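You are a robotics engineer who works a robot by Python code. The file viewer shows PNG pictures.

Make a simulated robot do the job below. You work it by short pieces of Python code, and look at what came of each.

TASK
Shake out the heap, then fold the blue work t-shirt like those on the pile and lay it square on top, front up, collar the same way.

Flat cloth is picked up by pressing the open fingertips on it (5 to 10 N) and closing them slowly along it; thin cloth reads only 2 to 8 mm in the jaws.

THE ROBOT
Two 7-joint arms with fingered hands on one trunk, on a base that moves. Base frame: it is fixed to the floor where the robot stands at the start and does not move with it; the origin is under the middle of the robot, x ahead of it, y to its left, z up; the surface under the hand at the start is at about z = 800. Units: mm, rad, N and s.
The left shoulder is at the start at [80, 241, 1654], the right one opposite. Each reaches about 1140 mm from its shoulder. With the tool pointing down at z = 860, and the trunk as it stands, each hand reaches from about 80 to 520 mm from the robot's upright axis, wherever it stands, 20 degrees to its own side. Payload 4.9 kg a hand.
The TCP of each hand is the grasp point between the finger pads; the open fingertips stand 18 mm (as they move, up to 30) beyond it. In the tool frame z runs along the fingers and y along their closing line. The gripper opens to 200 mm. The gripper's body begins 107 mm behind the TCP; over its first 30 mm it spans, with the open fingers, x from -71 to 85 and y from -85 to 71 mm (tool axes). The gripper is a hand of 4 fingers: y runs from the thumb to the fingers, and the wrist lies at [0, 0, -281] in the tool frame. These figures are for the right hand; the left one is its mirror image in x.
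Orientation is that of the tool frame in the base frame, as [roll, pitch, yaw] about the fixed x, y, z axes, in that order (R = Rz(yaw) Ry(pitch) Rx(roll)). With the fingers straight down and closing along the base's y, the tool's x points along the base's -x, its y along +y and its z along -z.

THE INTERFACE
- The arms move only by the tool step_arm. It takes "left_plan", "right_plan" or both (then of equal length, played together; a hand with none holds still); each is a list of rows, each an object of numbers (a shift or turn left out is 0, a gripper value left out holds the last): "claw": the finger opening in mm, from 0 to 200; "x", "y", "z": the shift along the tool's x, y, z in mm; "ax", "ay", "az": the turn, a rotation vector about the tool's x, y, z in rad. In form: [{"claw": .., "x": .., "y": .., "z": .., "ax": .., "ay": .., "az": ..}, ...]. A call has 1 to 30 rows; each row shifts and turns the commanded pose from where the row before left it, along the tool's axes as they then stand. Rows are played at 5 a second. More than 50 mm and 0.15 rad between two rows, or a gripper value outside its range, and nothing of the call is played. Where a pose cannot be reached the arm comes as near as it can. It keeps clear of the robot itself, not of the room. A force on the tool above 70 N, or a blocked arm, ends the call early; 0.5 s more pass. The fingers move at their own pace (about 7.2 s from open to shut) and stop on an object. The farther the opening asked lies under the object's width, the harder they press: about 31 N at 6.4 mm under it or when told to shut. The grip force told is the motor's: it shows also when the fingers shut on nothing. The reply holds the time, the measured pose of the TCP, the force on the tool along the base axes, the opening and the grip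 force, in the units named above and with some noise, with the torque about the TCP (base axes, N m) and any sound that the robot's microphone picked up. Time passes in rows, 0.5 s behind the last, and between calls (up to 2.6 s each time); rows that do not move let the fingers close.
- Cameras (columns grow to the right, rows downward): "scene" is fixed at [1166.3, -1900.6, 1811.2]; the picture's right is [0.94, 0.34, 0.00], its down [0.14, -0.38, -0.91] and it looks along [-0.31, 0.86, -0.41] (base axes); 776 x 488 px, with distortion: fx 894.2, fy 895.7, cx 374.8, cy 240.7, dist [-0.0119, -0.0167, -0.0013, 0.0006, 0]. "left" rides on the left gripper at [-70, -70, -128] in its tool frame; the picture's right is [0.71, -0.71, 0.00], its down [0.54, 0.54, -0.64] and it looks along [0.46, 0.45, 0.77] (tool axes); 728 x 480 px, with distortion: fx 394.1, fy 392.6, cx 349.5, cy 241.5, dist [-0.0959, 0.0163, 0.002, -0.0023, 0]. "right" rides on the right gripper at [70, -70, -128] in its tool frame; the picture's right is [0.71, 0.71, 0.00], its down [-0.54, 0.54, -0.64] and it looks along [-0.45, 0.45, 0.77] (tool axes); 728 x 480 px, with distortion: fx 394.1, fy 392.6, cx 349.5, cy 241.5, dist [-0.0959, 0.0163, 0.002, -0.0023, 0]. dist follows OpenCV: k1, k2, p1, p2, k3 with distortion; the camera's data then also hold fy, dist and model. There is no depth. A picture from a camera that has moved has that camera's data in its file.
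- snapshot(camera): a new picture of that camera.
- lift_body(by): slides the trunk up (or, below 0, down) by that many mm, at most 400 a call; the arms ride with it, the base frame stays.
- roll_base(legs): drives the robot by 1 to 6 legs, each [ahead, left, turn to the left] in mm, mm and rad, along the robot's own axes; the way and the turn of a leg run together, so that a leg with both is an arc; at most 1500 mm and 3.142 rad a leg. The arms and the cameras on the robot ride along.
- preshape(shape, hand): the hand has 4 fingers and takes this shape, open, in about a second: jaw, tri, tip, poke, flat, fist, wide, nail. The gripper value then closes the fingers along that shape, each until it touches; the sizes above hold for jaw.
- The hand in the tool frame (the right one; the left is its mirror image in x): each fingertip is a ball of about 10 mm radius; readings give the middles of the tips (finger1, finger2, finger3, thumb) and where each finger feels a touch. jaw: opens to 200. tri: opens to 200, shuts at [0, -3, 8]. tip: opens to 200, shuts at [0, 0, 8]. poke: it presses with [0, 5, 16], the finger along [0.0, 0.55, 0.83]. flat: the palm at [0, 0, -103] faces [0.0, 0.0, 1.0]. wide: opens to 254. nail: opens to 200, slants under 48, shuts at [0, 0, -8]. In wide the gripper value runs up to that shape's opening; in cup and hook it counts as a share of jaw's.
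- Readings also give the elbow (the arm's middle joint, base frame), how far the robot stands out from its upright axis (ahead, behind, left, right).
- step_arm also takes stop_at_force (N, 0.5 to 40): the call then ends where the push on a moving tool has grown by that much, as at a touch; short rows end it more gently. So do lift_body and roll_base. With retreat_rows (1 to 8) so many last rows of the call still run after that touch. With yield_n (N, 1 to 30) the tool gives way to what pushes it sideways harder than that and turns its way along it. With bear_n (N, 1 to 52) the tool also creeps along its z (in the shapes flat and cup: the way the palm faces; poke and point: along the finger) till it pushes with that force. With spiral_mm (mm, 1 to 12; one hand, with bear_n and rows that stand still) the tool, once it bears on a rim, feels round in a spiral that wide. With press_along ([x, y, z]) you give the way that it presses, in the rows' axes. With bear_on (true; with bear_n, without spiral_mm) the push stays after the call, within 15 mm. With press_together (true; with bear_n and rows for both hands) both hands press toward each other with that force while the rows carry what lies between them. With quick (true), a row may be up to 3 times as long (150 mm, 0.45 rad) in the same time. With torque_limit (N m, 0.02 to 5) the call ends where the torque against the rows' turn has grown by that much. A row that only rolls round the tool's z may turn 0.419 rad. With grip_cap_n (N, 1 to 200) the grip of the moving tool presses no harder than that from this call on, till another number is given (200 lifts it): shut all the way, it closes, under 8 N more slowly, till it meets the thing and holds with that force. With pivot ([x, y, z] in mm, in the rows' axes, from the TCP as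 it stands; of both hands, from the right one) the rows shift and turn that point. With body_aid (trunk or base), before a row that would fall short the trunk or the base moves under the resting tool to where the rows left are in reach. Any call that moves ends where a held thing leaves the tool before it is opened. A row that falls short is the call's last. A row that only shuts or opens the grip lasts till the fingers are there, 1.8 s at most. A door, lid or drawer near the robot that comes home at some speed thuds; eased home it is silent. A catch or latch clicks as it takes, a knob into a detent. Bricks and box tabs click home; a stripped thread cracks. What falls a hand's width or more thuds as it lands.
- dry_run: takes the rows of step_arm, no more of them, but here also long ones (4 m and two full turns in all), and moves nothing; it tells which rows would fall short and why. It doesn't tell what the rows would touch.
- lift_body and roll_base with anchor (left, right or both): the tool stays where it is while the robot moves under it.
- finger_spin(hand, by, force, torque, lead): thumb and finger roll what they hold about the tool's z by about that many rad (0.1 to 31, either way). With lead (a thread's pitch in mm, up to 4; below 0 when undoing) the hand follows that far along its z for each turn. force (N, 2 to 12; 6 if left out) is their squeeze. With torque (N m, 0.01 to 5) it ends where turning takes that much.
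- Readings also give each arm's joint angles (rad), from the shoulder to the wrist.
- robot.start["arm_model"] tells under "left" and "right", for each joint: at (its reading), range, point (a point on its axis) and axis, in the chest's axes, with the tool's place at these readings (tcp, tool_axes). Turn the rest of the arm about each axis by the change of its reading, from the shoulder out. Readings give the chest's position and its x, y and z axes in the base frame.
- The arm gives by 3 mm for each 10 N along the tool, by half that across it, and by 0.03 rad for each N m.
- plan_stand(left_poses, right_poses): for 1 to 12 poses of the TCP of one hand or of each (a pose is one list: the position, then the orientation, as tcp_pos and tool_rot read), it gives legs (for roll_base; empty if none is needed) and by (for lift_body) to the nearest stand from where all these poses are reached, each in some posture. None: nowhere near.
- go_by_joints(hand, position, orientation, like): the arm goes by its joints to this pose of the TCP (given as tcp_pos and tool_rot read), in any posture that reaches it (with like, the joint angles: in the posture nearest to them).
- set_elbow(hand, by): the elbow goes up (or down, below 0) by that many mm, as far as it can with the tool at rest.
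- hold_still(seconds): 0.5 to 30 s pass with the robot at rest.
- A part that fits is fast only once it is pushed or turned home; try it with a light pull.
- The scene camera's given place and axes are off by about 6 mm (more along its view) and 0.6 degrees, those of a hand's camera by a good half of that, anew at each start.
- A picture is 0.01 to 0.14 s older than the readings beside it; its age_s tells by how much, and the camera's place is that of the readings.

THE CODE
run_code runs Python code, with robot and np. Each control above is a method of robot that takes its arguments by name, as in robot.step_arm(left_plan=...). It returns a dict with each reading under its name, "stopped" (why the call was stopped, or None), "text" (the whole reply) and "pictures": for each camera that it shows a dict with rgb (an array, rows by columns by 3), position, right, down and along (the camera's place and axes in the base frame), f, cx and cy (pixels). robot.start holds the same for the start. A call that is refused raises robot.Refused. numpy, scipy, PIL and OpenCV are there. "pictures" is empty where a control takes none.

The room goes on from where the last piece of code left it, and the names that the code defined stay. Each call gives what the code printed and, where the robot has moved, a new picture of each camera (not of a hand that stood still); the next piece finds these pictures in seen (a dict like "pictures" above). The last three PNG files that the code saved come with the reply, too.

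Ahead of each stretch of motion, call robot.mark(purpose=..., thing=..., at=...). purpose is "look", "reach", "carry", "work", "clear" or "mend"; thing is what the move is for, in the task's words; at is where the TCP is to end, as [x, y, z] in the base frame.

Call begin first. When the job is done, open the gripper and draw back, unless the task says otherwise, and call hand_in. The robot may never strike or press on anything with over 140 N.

Request:
begin()

```text
The code runs in /workdir/runs/start0.
time_s: 0.0
left_tcp_pos: [676.4, 96.7, 1114.1]
left_tool_rot: [3.14, 0.0, -3.142]
left_contact_force: [0.0, 0.0, 0.0]
left_torque: [0.0, 0.0, 0.0]
left_opening: 200.0
left_grip_force: 0.1
left_shape: jaw
left_fingertips: [[-109.5, -0.2, 7.5], [0.5, 109.9, 7.4], [109.9, 0.3, 7.7], [0.2, -109.7, 8.5]]
left_joint angles: [-1.065, 0.862, 1.412, 1.597, -0.855, -1.705, 1.15]
left_elbow: [282.0, -40.0, 1368.0]
right_tcp_pos: [529.0, -423.2, 1126.6]
right_tool_rot: [3.142, -0.002, -3.14]
right_contact_force: [0.0, 0.0, 0.0]
right_torque: [0.0, 0.0, 0.0]
right_opening: 200.0
right_grip_force: 0.0
right_shape: jaw
right_fingertips: [[109.1, 0.3, 7.9], [0.2, 109.0, 7.8], [-108.5, 0.6, 8.0], [-0.2, -110.6, 8.5]]
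right_joint angles: [1.496, 0.922, -1.723, 1.993, 0.916, -1.709, -1.07]
right_elbow: [147.0, -589.0, 1379.0]
trunk travel left (down, up): [-672.0, 168.0]
robot x, y, heading: [1.8, -0.2, 0.001]
stands out: [800.0, 300.0, 350.0, 690.0]
chest position: [6.0, -4.3, 1653.7]
chest axes: [[1.0, 0.0, -0.0036], [0.0, 1.0, 0.0026], [0.0036, -0.0026, 1.0]]
at 0 s; pictures: scene, right, left
```

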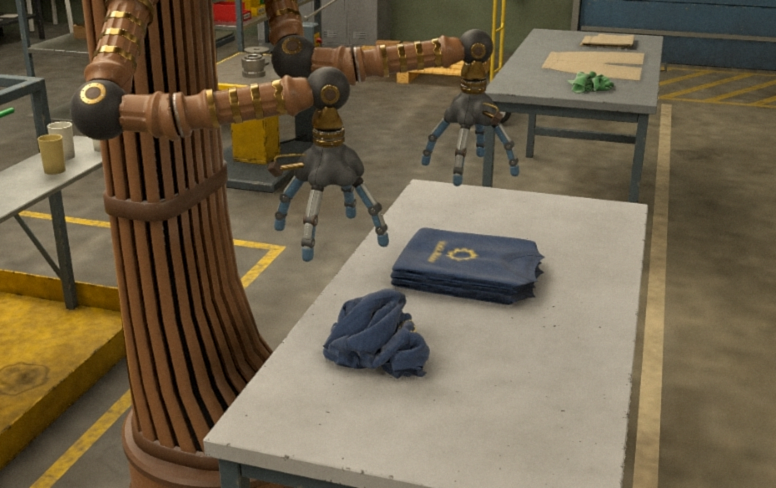

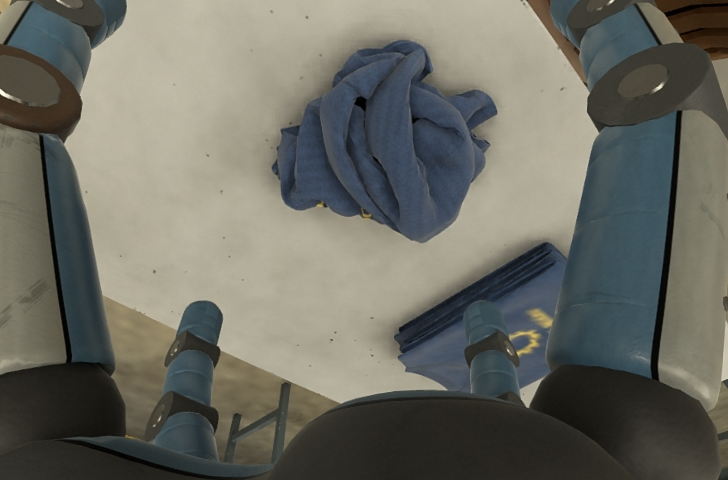

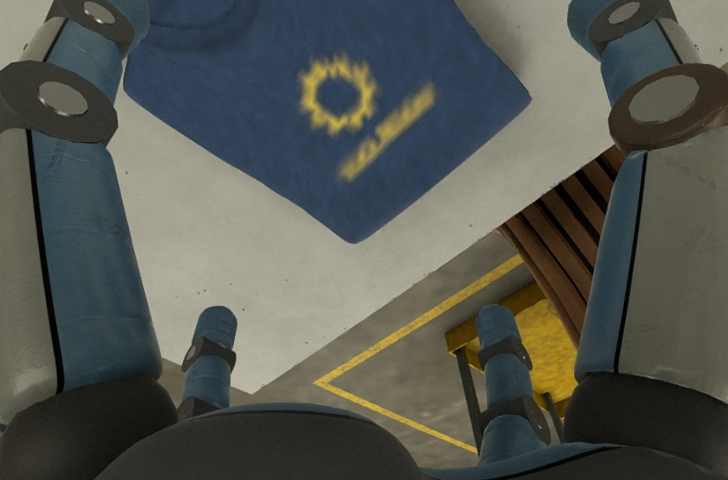

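```python
import numpy as np, cv2, json
from PIL import Image
print(robot.start.keys())
for k,v in robot.start['pictures'].items():
    print(k,{a:(b if a!='rgb' else b.shape) for a,b in v.items()})
print(robot.start['arm_model'])
print(robot.start['text'])
P=robot.start['pictures']
im=Image.fromarray(P['scene']['rgb']).crop((280,180,620,420)).resize((1360,960),Image.LANCZOS); im.save('a.png')
Image.fromarray(P['left']['rgb']).resize((1456,960),Image.LANCZOS).save('b.png')
Image.fromarray(P['right']['rgb']).resize((1456,960),Image.LANCZOS).save('c.png')
print([m for m in dir(robot) if not m.startswith('_')])
```

```text
dict_keys(['stopped', 'text', 'time_s', 'left_tcp_pos', 'left_tool_rot', 'left_contact_force', 'left_torque', 'left_opening', 'left_grip_force', 'left_shape', 'left_fingertips', 'left_joint angles', 'left_elbow', 'right_tcp_pos', 'right_tool_rot', 'right_contact_force', 'right_torque', 'right_opening', 'right_grip_force', 'right_shape', 'right_fingertips', 'right_joint angles', 'right_elbow', 'trunk travel left (down, up)', 'robot x, y, heading', 'stands out', 'chest position', 'chest axes', 'pictures', 'arm_model'])
scene {'position': array([ 1166.3, -1900.6,  1811.2]), 'right': array([0.9418, 0.3361, 0.    ]), 'down': array([ 0.1373, -0.3847, -0.9128]), 'along': array([-0.3068,  0.8597, -0.4084]), 'f': 894.2, 'cx': 374.8, 'cy': 240.7, 'fy': 895.7, 'dist': array([-0.0119, -0.0167, -0.0013,  0.0006,  0.    ]), 'model': 'radial', 'age_s': 0.115, 'rgb': (488, 776, 3)}
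right {'position': array([ 459.5, -492.8, 1254.5]), 'right': array([-0.7072,  0.707 ,  0.0026]), 'down': array([0.5426, 0.5406, 0.643 ]), 'along': array([ 0.4532,  0.4561, -0.7659]), 'f': 394.1, 'cx': 349.5, 'cy': 241.5, 'fy': 392.6, 'dist': array([-0.0959,  0.0163,  0.002 , -0.0023,  0.    ]), 'model': 'radial', 'age_s': 0.043, 'rgb': (480, 728, 3)}
left {'position': array([ 746.4,   26.7, 1241.7]), 'right': array([-0.7078, -0.7064, -0.0016]), 'down': array([-0.5409,  0.5405,  0.6444]), 'along': array([-0.4543,  0.4569, -0.7647]), 'f': 394.1, 'cx': 349.5, 'cy': 241.5, 'fy': 392.6, 'dist': array([-0.0959,  0.0163,  0.002 , -0.0023,  0.    ]), 'model': 'radial', 'age_s': 0.016, 'rgb': (480, 728, 3)}
{'left': {'at': [-1.06552, 0.86184, 1.41232, 1.59628, -0.85539, -1.70554, 1.15017], 'range': [[-1.8675, 1.8675], [-1.15192, 2.16421], [-2.56563, 2.56563], [0.03491, 2.56563], [-2.86234, 2.86234], [-2.00713, 2.00713], [-3.00197, 3.00197]], 'point': [[73.6, 245.5, 110.1], [74.0, 245.2, -0.2], [123.6, 155.9, -87.1], [277.2, -36.5, -284.9], [412.8, -10.1, -293.3], [666.5, 103.6, -254.4], [666.9, 103.4, -324.4]], 'axis': [[-0.0036, 0.0026, 1.0], [-0.875, -0.4841, -0.0019], [-0.3698, 0.6658, 0.648], [0.1703, -0.6371, 0.7518], [-0.9037, -0.4052, -0.1386], [0.4083, -0.9128, 0.0064], [-0.0065, 0.0041, 1.0]], 'slides': [False, False, False, False, False, False, False], 'tcp': [668.3, 102.5, -535.1], 'tool_axes': [[-1.0, -0.0001, -0.0065], [0.0, 1.0, -0.0041], [0.0065, -0.0041, -1.0]]}, 'right': {'at': [1.4954, 0.92223, -1.72334, 1.99317, 0.91682, -1.70833, -1.06989], 'range': [[-1.8675, 1.8675], [-1.15192, 2.16421], [-2.56563, 2.56563], [0.03491, 2.56563], [-2.86234, 2.86234], [-2.00713, 2.00713], [-3.00197, 3.00197]], 'point': [[73.6, -236.4, 111.3], [74.0, -236.7, 1.0], [82.3, -343.5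, -79.7], [142.3, -585.9, -273.0], [275.9, -550.1, -279.3], [519.4, -416.0, -240.3], [519.7, -416.4, -310.3]], 'axis': [[0.0036, -0.0026, -1.0], [-0.9972, -0.0752, -0.0034], [0.0622, -0.7962, -0.6018], [0.1936, -0.5819, 0.7899], [0.8676, 0.4775, 0.1391], [0.4814, -0.8765, 0.0064], [0.0048, -0.0047, -1.0]], 'slides': [False, False, False, False, False, False, False], 'tcp': [520.8, -417.4, -521.0], 'tool_axes': [[-1.0, -0.0013, -0.0048], [-0.0013, 1.0, -0.0047], [0.0048, -0.0047, -1.0]]}}
time_s: 0.0
left_tcp_pos: [676.4, 96.7, 1114.1]
left_tool_rot: [3.14, 0.0, -3.142]
left_contact_force: [0.0, 0.0, 0.0]
left_torque: [0.0, 0.0, 0.0]
left_opening: 200.0
left_grip_force: 0.1
left_shape: jaw
left_fingertips: [[-109.5, -0.2, 7.5], [0.5, 109.9, 7.4], [109.9, 0.3, 7.7], [0.2, -109.7, 8.5]]
left_joint angles: [-1.065, 0.862, 1.412, 1.597, -0.855, -1.705, 1.15]
left_elbow: [282.0, -40.0, 1368.0]
right_tcp_pos: [529.0, -423.2, 1126.6]
right_tool_rot: [3.142, -0.002, -3.14]
right_contact_force: [0.0, 0.0, 0.0]
right_torque: [0.0, 0.0, 0.0]
right_opening: 200.0
right_grip_force: 0.0
right_shape: jaw
right_fingertips: [[109.1, 0.3, 7.9], [0.2, 109.0, 7.8], [-108.5, 0.6, 8.0], [-0.2, -110.6, 8.5]]
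right_joint angles: [1.496, 0.922, -1.723, 1.993, 0.916, -1.709, -1.07]
right_elbow: [147.0, -589.0, 1379.0]
trunk travel left (down, up): [-672.0, 168.0]
robot x, y, heading: [1.8, -0.2, 0.001]
stands out: [800.0, 300.0, 350.0, 690.0]
chest position: [6.0, -4.3, 1653.7]
chest axes: [[1.0, 0.0, -0.0036], [0.0, 1.0, 0.0026], [0.0036, -0.0026, 1.0]]
['Refused', 'start']
at 0 s; pictures: a.png, b.png, c.png
```

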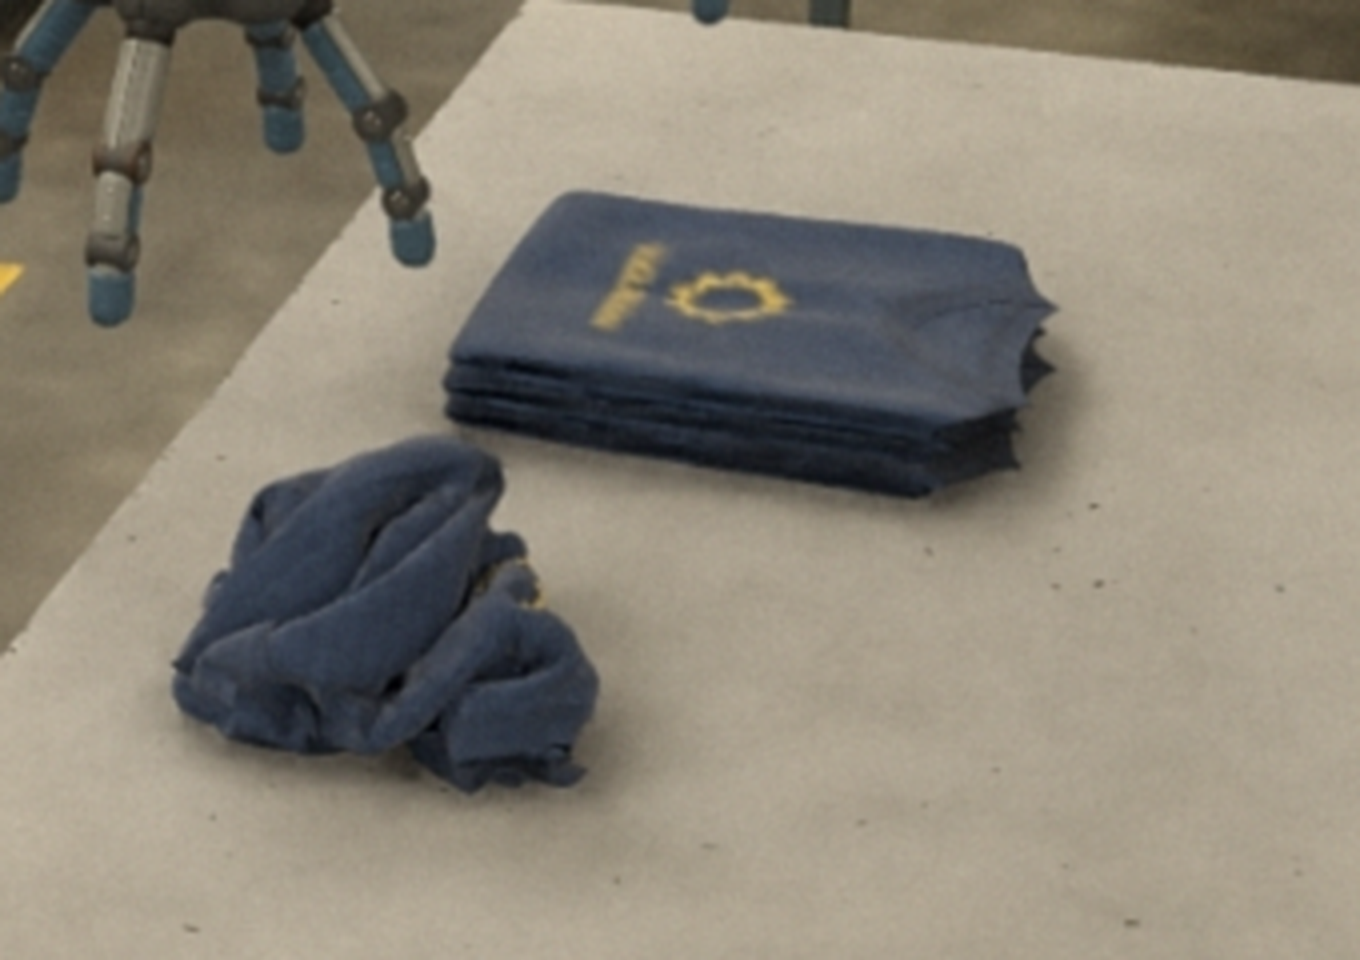

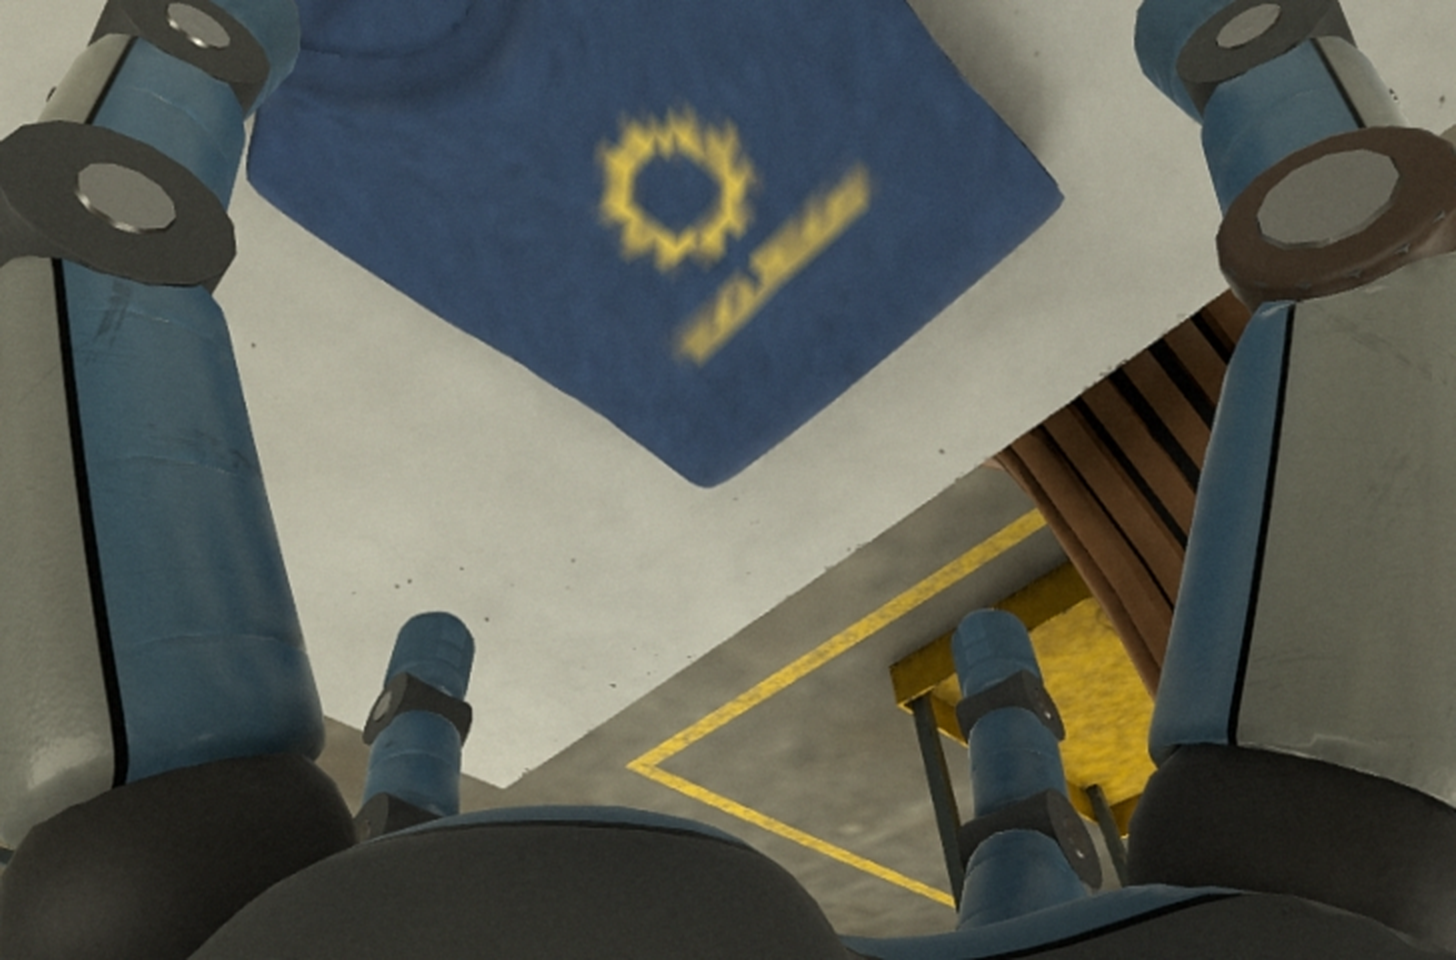

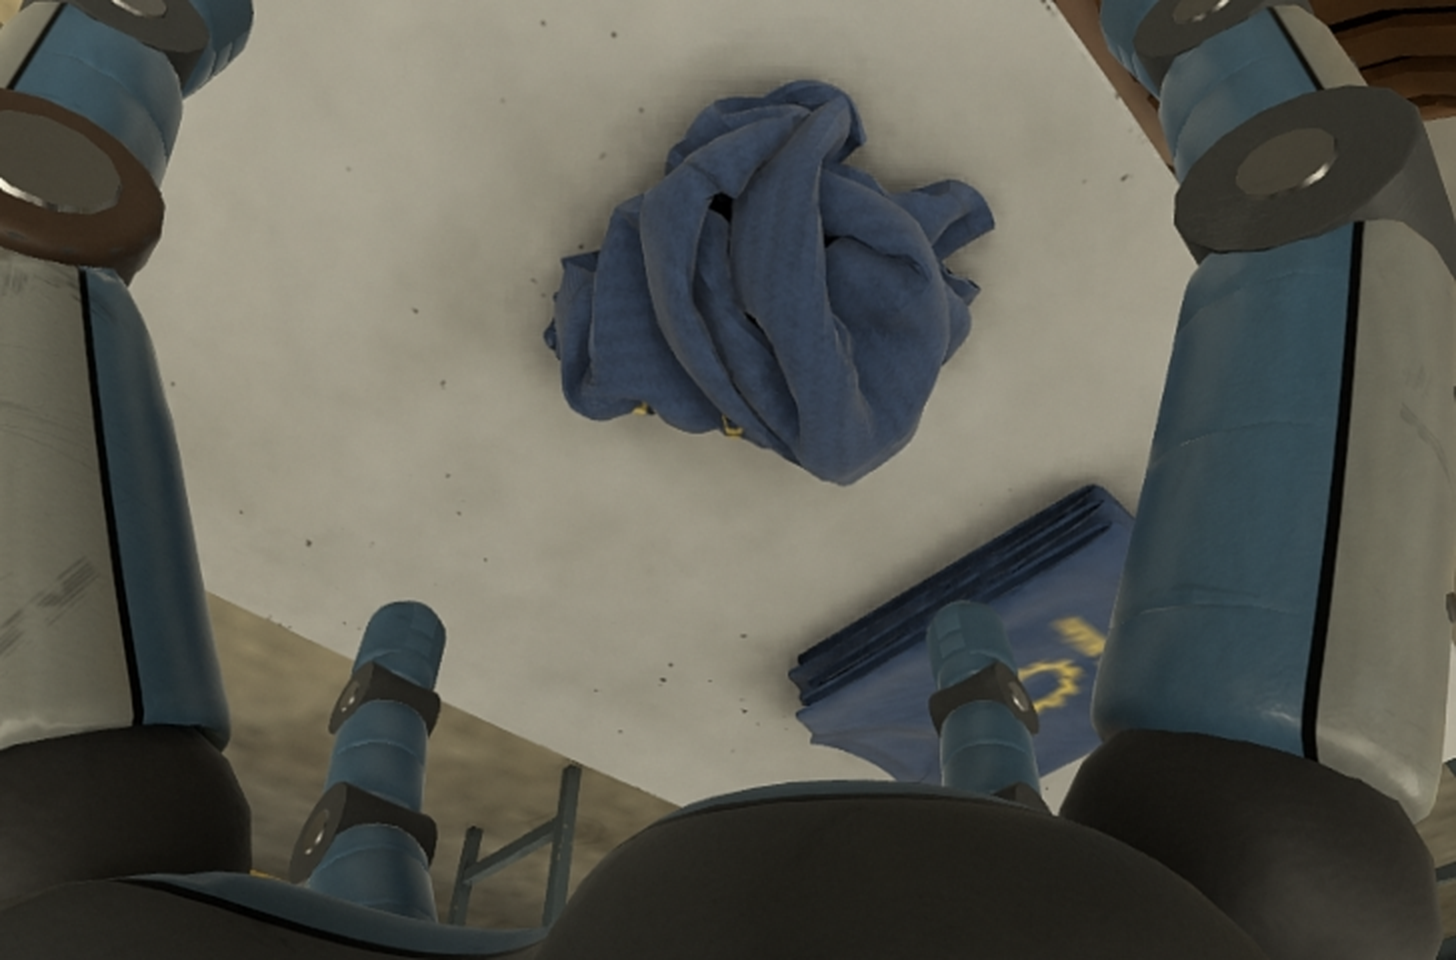

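```python
from scipy.spatial.transform import Rotation as Rot
def K(c): return np.array([[c['f'],0,c['cx']],[0,c.get('fy',c['f']),c['cy']],[0,0,1.]])
def Rc(c): return np.array([c['right'],c['down'],c['along']],float)
def ray(c,u,v):
    p=cv2.undistortPoints(np.array([[[u,v]]],float),K(c),np.array(c['dist'],float))[0,0]
    d=Rc(c).T@np.array([p[0],p[1],1.]); return np.array(c['position'],float),d/np.linalg.norm(d)
def onz(c,u,v,z=800):
    o,d=ray(c,u,v); return o+d*(z-o[2])/d[2]
def proj(c,P):
    P=np.atleast_2d(np.array(P,float)); q=(P-np.array(c['position']))@Rc(c).T
    x=q[:,0]/q[:,2];y=q[:,1]/q[:,2];k1,k2,p1,p2,k3=c['dist'];r2=x*x+y*y
    s=1+k1*r2+k2*r2*r2+k3*r2**3
    xd=x*s+2*p1*x*y+p2*(r2+2*x*x); yd=y*s+p1*(r2+2*y*y)+2*p2*x*y
    out=np.stack([c['f']*xd+c['cx'],c.get('fy',c['f'])*yd+c['cy']],1)
    out[(q[:,2]<=0)|(r2>2.5)]=-1000
    return out
def tri(*obs):
    A=np.zeros((3,3));b=np.zeros(3);L=[]
    for c,u,v in obs:
        o,d=ray(c,u,v);M=np.eye(3)-np.outer(d,d);A+=M;b+=M@o;L.append((o,M))
    p=np.linalg.solve(A,b);return p,[round(float(np.linalg.norm(M@(p-o))),1) for o,M in L]
def ortho(c,z=800,xr=(250,1200),yr=(-1000,600),s=1.0,grid=100,name=None):
    # top view: up = +x, right = -y
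    xs=np.arange(xr[1],xr[0],-1/s); ys=np.arange(yr[1],yr[0],-1/s)
    X,Y=np.meshgrid(xs,ys,indexing='ij')
    uv=proj(c,np.stack([X.ravel(),Y.ravel(),np.full(X.size,z)],1)).reshape(X.shape+(2,)).astype(np.float32)
    im=cv2.remap(np.ascontiguousarray(c['rgb']),uv[...,0],uv[...,1],cv2.INTER_CUBIC)
    im=im.copy()
    if grid:
        ov=im.copy()
        for x in range(int(np.ceil(xr[0]/grid)*grid),xr[1],grid):
            r=int((xr[1]-x)*s); cv2.line(ov,(0,r),(im.shape[1],r),(255,60,60),1); cv2.putText(im,str(x),(2,r-2),0,0.45,(255,255,0),1);cv2.putText(ov,str(x),(2,r-2),0,0.45,(255,255,0),1)
        for y in range(int(np.ceil(yr[0]/grid)*grid),yr[1],grid):
            r=int((yr[1]-y)*s); cv2.line(ov,(r,0),(r,im.shape[0]),(255,60,60),1); cv2.putText(im,str(y),(r+2,12),0,0.45,(255,255,0),1);cv2.putText(ov,str(y),(r+2,12),0,0.45,(255,255,0),1)
        im=cv2.addWeighted(im,0.7,ov,0.3,0)
    if name: Image.fromarray(im).save(name)
    return im
np.set_printoptions(precision=1,suppress=True)
S0=P['scene'];L0=P['left'];R0=P['right']
for uv in [(411,180),(647,204),(204,441),(622,487)]: print(uv,onz(S0,*uv))
print('table corner',tri((S0,411,180),(L0,251,394)))
print('pile near-left', tri((S0,280+570/4,180+193/4),(L0,353,243)))
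print('pile near-right', tri((S0,280+450/4,180+355/4),(L0,531,98)))
print('gear', tri((S0,280+730/4,180+297/4),(L0,338,95),(R0,522,343)))
print('shoulder left', tri((S0,280+1020/4,180+245/4),(L0,124,90)))
ortho(S0,name='a.png',s=0.9);ortho(L0,z=850,xr=(350,950),yr=(-200,400),s=1.5,name='b.png');ortho(R0,z=800,xr=(250,1150),yr=(-800,200),s=1,name='c.png');
```

```text
(411, 180) [355.2 723.6 800. ]
(647, 204) [1096.7  763.9  800. ]
(204, 441) [ 413.6 -730.9  800. ]
(622, 487) [1154.1 -603.8  800. ]
table corner (array([342.6, 741.3, 803. ]), [12.0, 12.0])
pile near-left (array([524.3, 255. , 851.4]), [12.6, 12.6])
pile near-right (array([528.4,  -6.7, 847.3]), [9.9, 9.9])
gear (array([661.7, 142.1, 838.9]), [15.1, 9.2, 9.2])
shoulder left (array([829.3, 295.6, 830.6]), [8.0, 8.0])
at 0 s; pictures: a.png, b.png, c.png
```

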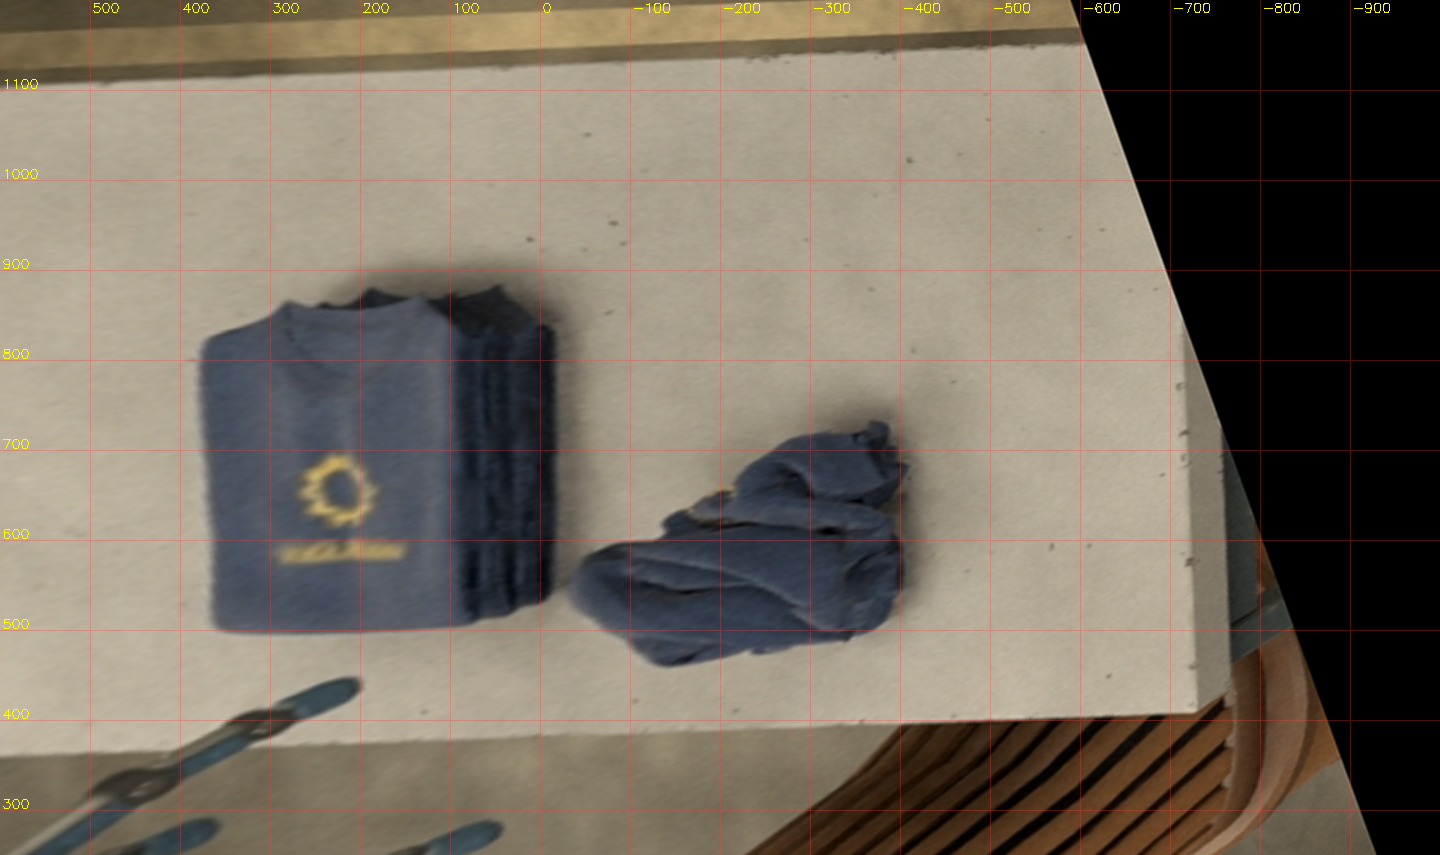

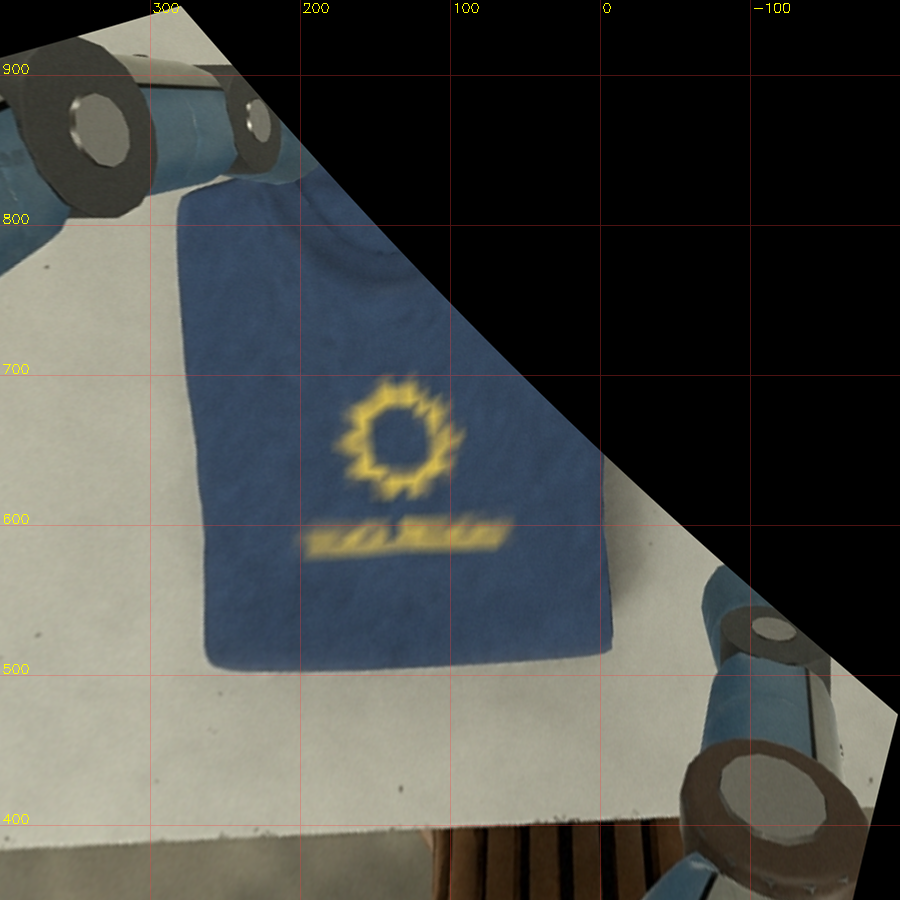

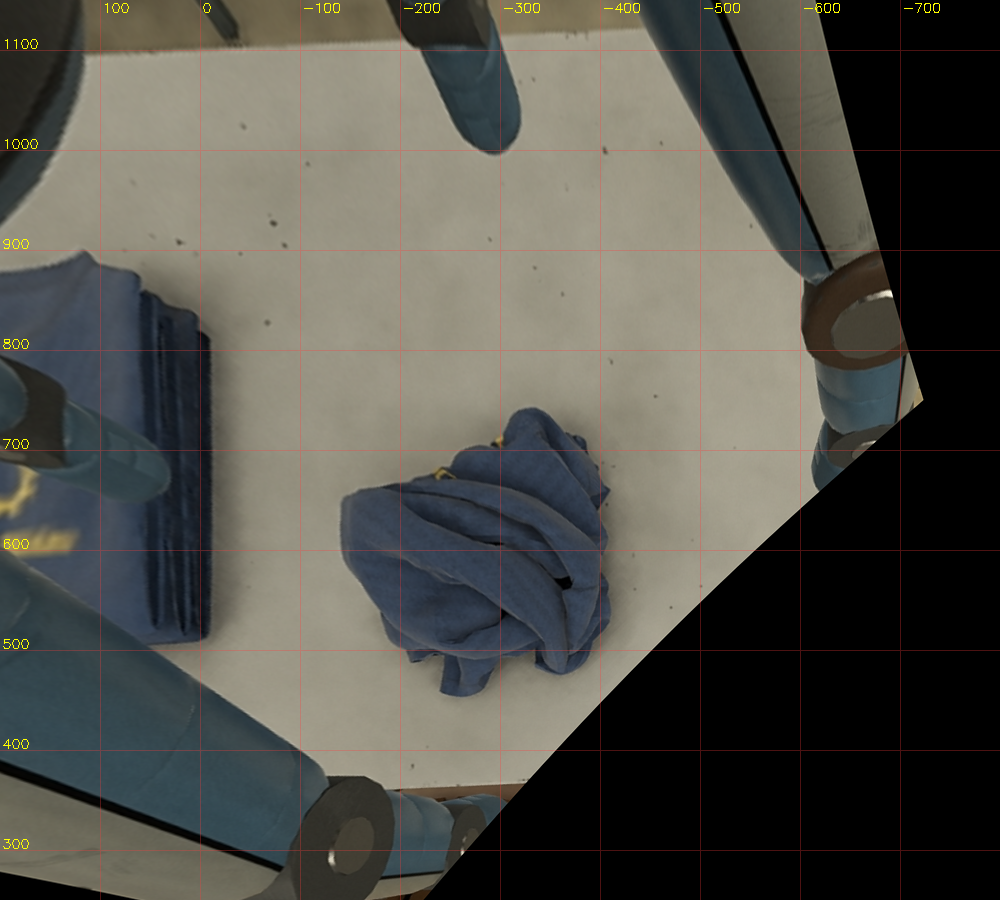

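```python
def snap(cam,n=1):
    cs=[robot.snapshot(camera=cam)['pictures'][cam] for _ in range(n)]
    c=dict(cs[-1]); c['rgb']=np.clip(np.mean([x['rgb'].astype(float) for x in cs],0)+0.5,0,255).astype(np.uint8); return c
def zoom(c,box,k=4,name='a.png',gain=1.0,gamma=1.0,grid=20):
    im=np.array(Image.fromarray(c['rgb']).crop(box).resize((int((box[2]-box[0])*k),int((box[3]-box[1])*k)),Image.BICUBIC)).astype(float)
    im=np.clip(((im/255)**gamma)*255*gain,0,255).astype(np.uint8).copy()
    if grid:
        for u in range(int(np.ceil(box[0]/grid)*grid),box[2],grid):
            x=int((u+0.5-box[0])*k); cv2.line(im,(x,0),(x,8),(255,0,0),1); cv2.putText(im,str(u),(x-12,20),0,0.4,(255,0,0),1)
        for v in range(int(np.ceil(box[1]/grid)*grid),box[3],grid):
            y=int((v+0.5-box[1])*k); cv2.line(im,(0,y),(8,y),(255,0,0),1); cv2.putText(im,str(v),(10,y+4),0,0.4,(255,0,0),1)
    if name: Image.fromarray(im).save(name)
    return im
R1=snap('right',4);S1=snap('scene',4);L1=snap('left',3)
zoom(R1,(260,30,510,250),5,'a.png',gain=1.9)
zoom(S1,(310,280,445,390),9,'b.png',gain=2.0)
zoom(S1,(380,215,560,315),8,'c.png',gain=2.0);
```

```text
at 0 s; pictures: a.png, b.png, c.png
```

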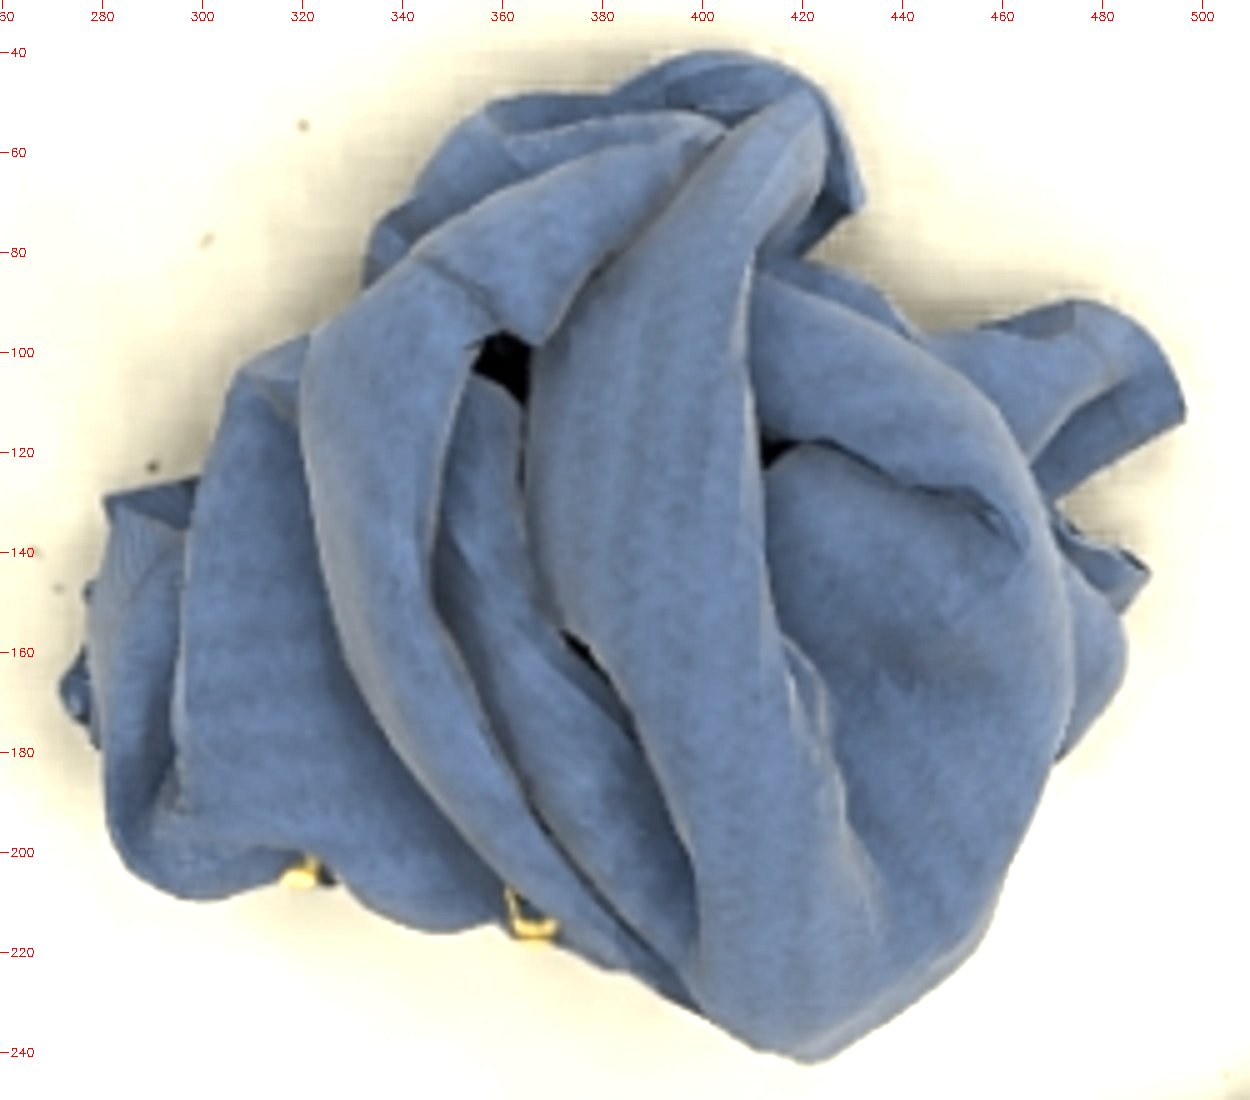

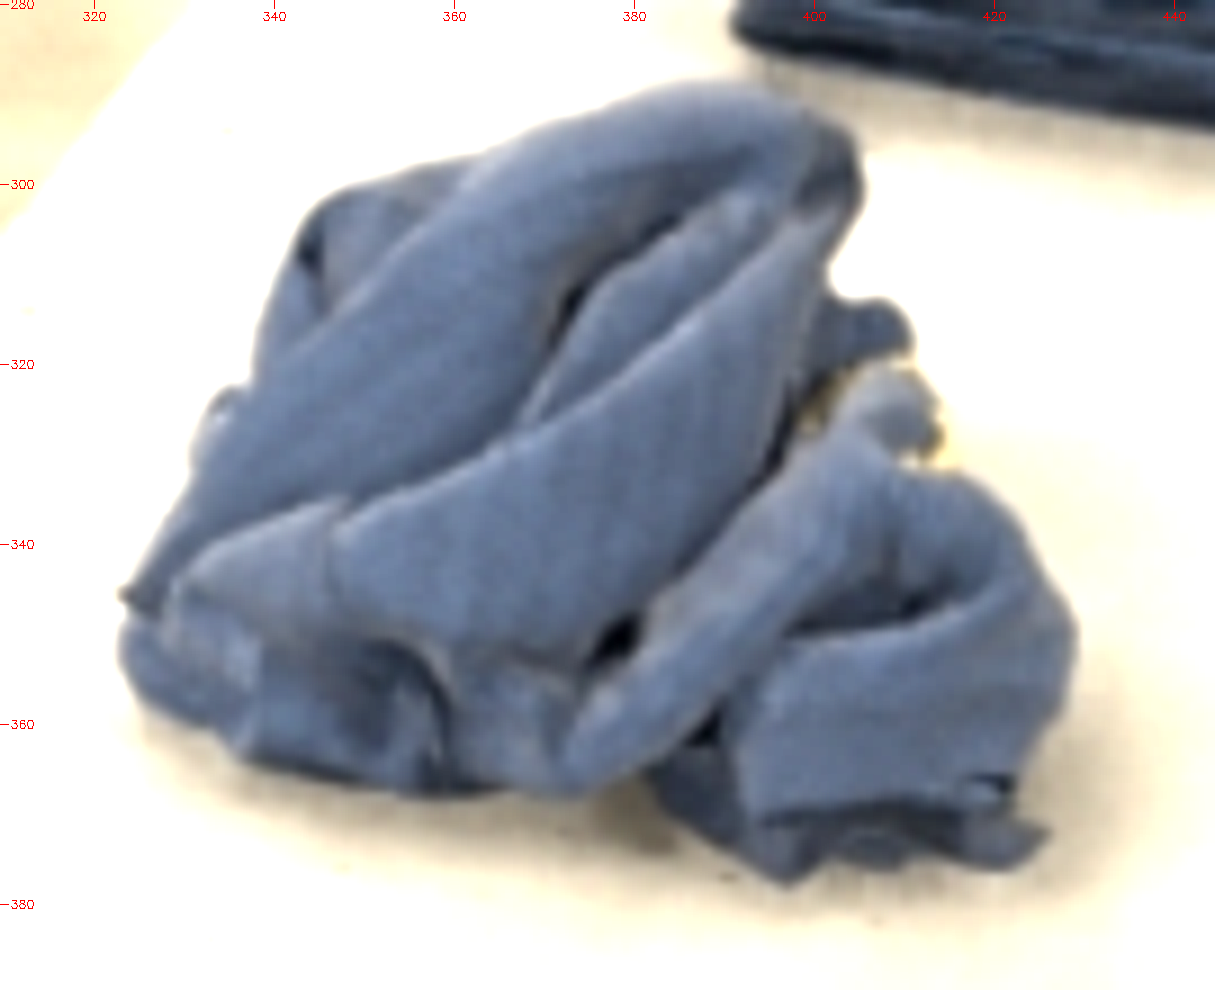

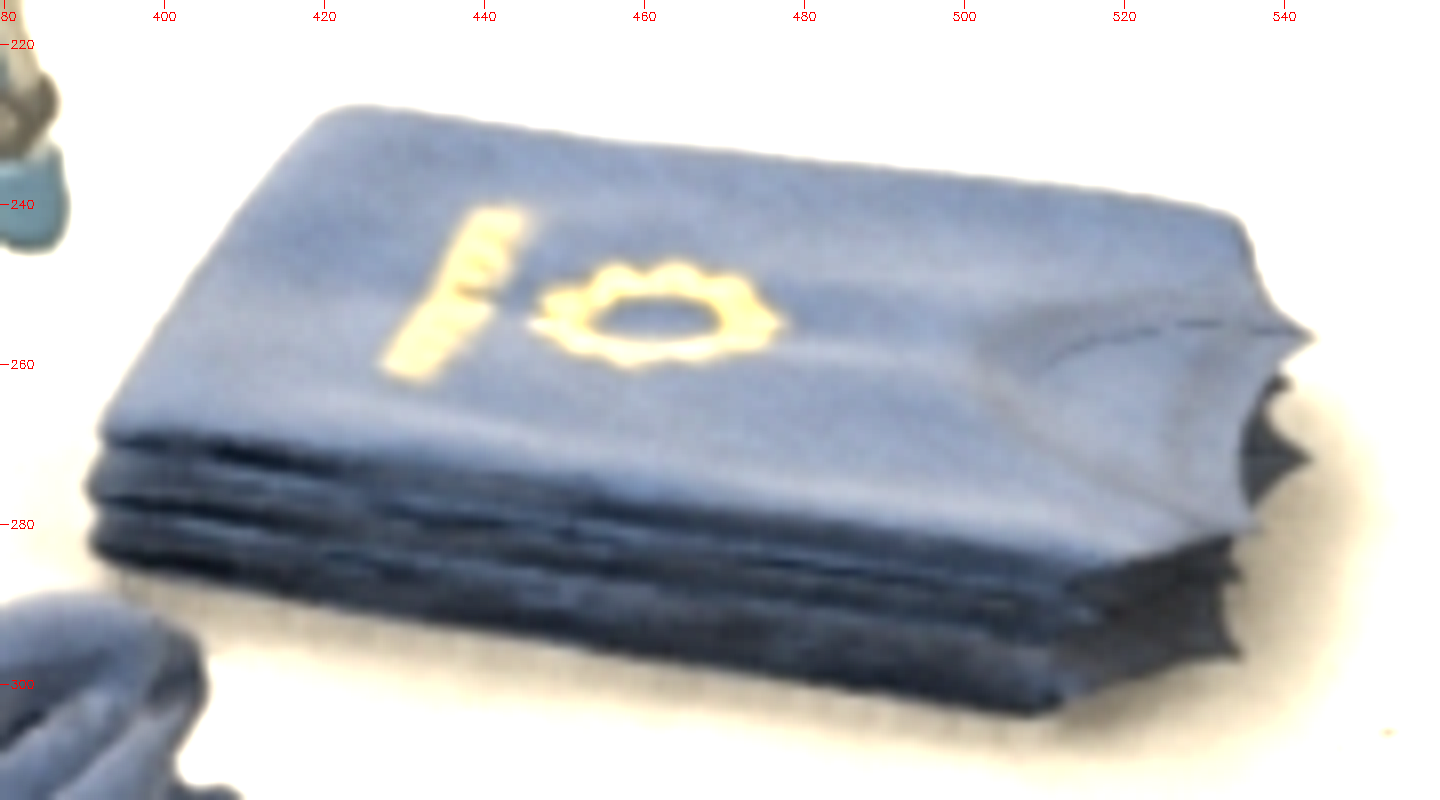

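```python
def Rtool(r,h): return Rot.from_euler('xyz',r[h+'_tool_rot']).as_matrix()
def tips(r,h): return np.array(r[h+'_tcp_pos'])+np.array(r[h+'_fingertips'])@Rtool(r,h).T
st=robot.start
im=zoom(S1,(260,100,540,280),5,None,gain=1.3)
for h in ('left','right'):
    for p in proj(S1,tips(st,h)):
        print(h,p); cv2.circle(im,(int((p[0]+.5-260)*5),int((p[1]+.5-100)*5)),4,(255,0,0),-1)
Image.fromarray(im).save('a.png')
zoom(R1,(262,100,342,215),9,'b.png',gain=2.2,grid=10)
# specks
def specks(c,th=9):
    g=cv2.cvtColor(c['rgb'],cv2.COLOR_RGB2GRAY).astype(np.float32)
    bg=cv2.medianBlur(g.astype(np.uint8),11).astype(np.float32); d=cv2.GaussianBlur(bg-g,(0,0),0.8)
    ok=cv2.erode((bg>120).astype(np.uint8),np.ones((13,13)))
    mx=(d==cv2.dilate(d,np.ones((5,5))))&(d>th)&(ok>0)
    out=[]
    for v,u in zip(*np.nonzero(mx)):
        if 2<v<g.shape[0]-3 and 2<u<g.shape[1]-3:
            w=np.clip(d[v-2:v+3,u-2:u+3],0,None)**2; yy,xx=np.mgrid[-2:3,-2:3]
            out.append((u+(w*xx).sum()/w.sum(),v+(w*yy).sum()/w.sum(),d[v,u]))
    return np.array(out)
sp={}
for n,c in (('S',S1),('R',R1),('L',L1)):
    s=specks(c,6); w=np.array([onz(c,u,v) for u,v,_ in s]); k=(w[:,0]>380)&(w[:,0]<1100)&(abs(w[:,1])<720); sp[n]=(s[k],w[k]); print(n); print(np.hstack([s[k],w[k,:2]]))
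```

```text
left [506.7 165.8]
left [472.8 147.1]
left [418.3 155.8]
left [449.8 175.8]
right [271.3 221.1]
right [342.1 208.7]
right [374.2 236.1]
right [298.8 251.2]
S
[[ 523.7  201.     6.   737.5  662.1]
 [ 363.3  255.1   10.   409.4  129. ]
 [ 336.   272.6    9.6  380.3    6.1]
 [ 334.8  294.2   11.8  422.  -105.7]
 [ 311.6  301.9    6.7  384.5 -161.6]
 [ 553.   306.2   20.1  934.4   11.5]
 [ 312.7  314.    12.   410.7 -216.2]
 [ 511.8  317.5   11.9  853.2  -76.2]
 [ 543.7  317.     8.8  922.7  -49.1]
 [ 543.6  326.2   13.   930.   -92.2]
 [ 554.2  325.6   23.5  952.3  -81.1]
 [ 599.3  326.7   16.2 1050.3  -51.8]
 [ 578.1  337.1    7.7 1011.1 -115.6]
 [ 528.6  372.1    7.3  934.1 -295.6]
 [ 510.5  380.7    6.2  905.3 -340.5]
 [ 332.7  383.8   10.5  565.9 -473.8]
 [ 494.9  385.     8.7  878.6 -366.6]
 [ 456.6  391.3   10.1  810.9 -415.1]
 [ 546.3  396.1    8.7  984.1 -371.8]
 [ 604.1  397.8    7.5 1093.7 -339.1]
 [ 433.9  399.7   11.4  776.2 -458.9]
 [ 562.3  410.3   25.9 1021.8 -409.9]
 [ 327.3  411.7   20.3  592.6 -567.7]
 [ 245.9  415.    21.3  448.8 -631. ]
 [ 319.5  423.9   15.9  593.9 -609.8]
 [ 561.5  427.4    8.9 1029.3 -466.5]
 [ 579.7  441.1   11.2 1067.5 -497.7]
 [ 595.4  443.3    7.9 1095.8 -494.7]
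 [ 508.   445.3    9.3  945.2 -554.5]
 [ 499.6  455.     9.1  936.9 -587.5]
 [ 342.4  457.9   20.8  672.7 -690.7]
 [ 567.6  459.     9.4 1054.4 -558.1]
 [ 342.   468.3    8.1  682.5 -717.9]
 [ 348.   467.8   19.4  692.2 -713.1]
 [ 499.5  468.3   13.2  944.9 -624.4]
 [ 362.1  471.3   36.8  718.9 -713.7]
 [ 458.2  470.7    9.2  877.8 -655.5]
 [ 391.   475.8   30.2  770.8 -708.3]
 [ 454.8  480.8   12.2  879.2 -683.8]
 [ 546.   483.8    8.9 1029.5 -638.9]]
R
[[ 271.1   11.2   31.   564.3 -500.6]
 [ 306.4   16.9   38.5  543.  -470.6]
 [ 251.    49.9   12.4  610.2 -491.9]
 [ 320.1   54.6   20.5  561.3 -434.5]
 [ 300.9   77.4   15.6  595.  -433. ]
 [ 173.8   84.2   14.2  702.7 -534.3]
 [ 561.6   88.5   34.6  384.6 -212.2]
 [ 541.7   90.3   10.5  403.7 -226.9]
 [ 207.2  155.    30.   754.2 -455.1]
 [ 221.   191.2   29.   788.6 -410.9]
 [ 223.4  237.4   18.9  856.3 -362.2]
 [ 120.1  255.7   18.4 1007.2 -460.9]
 [ 229.   256.2   20.   882.6 -334.5]
 [ 153.9  271.2   45.1  999.6 -404.5]
 [ 185.5  271.5    8.5  962.2 -366.4]
 [ 242.3  279.4   17.2  910.9 -289.4]
 [ 171.8  311.2   14.2 1071.1 -333. ]
 [ 371.3  317.5   25.3  827.8  -67. ]
 [ 334.9  332.    29.5  904.9  -84.2]
 [ 331.1  339.5   40.3  927.2  -73. ]
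 [ 354.6  340.    13.7  896.6  -39.9]
 [ 297.4  344.9   16.3  986.5 -107.4]
 [ 370.5  349.4    7.9  896.3    4.7]
 [ 371.7  355.1   34.7  908.3   21.1]
 [ 378.6  361.6    7.9  914.2   48.4]
 [ 309.6  365.4   17.5 1024.3  -42.7]
 [ 366.1  375.     8.4  967.5   67.6]]
L
[[ 508.1    5.     7.2  592.1  -44.7]
 [ 517.9   26.3   13.   567.6  -41.2]
 [ 720.6   49.3   37.7  389.8 -206.7]
 [ 126.2  172.2   31.5  775.6  412.7]
 [ 470.4  225.2   32.3  383.3  146.5]
 [ 367.3  249.1   10.1  454.8  282.4]
 [ 286.1  279.8   18.2  498.9  419.2]
 [ 230.3  283.9   17.9  557.1  491.7]
 [ 373.9  286.     8.9  389.   329.8]
 [ 204.4  290.1   29.9  579.5  535.7]
 [ 255.6  291.9    6.6  516.5  477.8]
 [ 198.   292.8   28.1  583.6  549.2]
 [ 283.3  293.4    6.6  481.8  447.9]
 [ 176.3  296.1   11.2  605.7  583.7]
 [ 242.9  309.2   33.1  505.7  529.8]
 [ 316.6  323.9    6.7  389.   468.9]]
at 0 s; pictures: a.png, b.png
```

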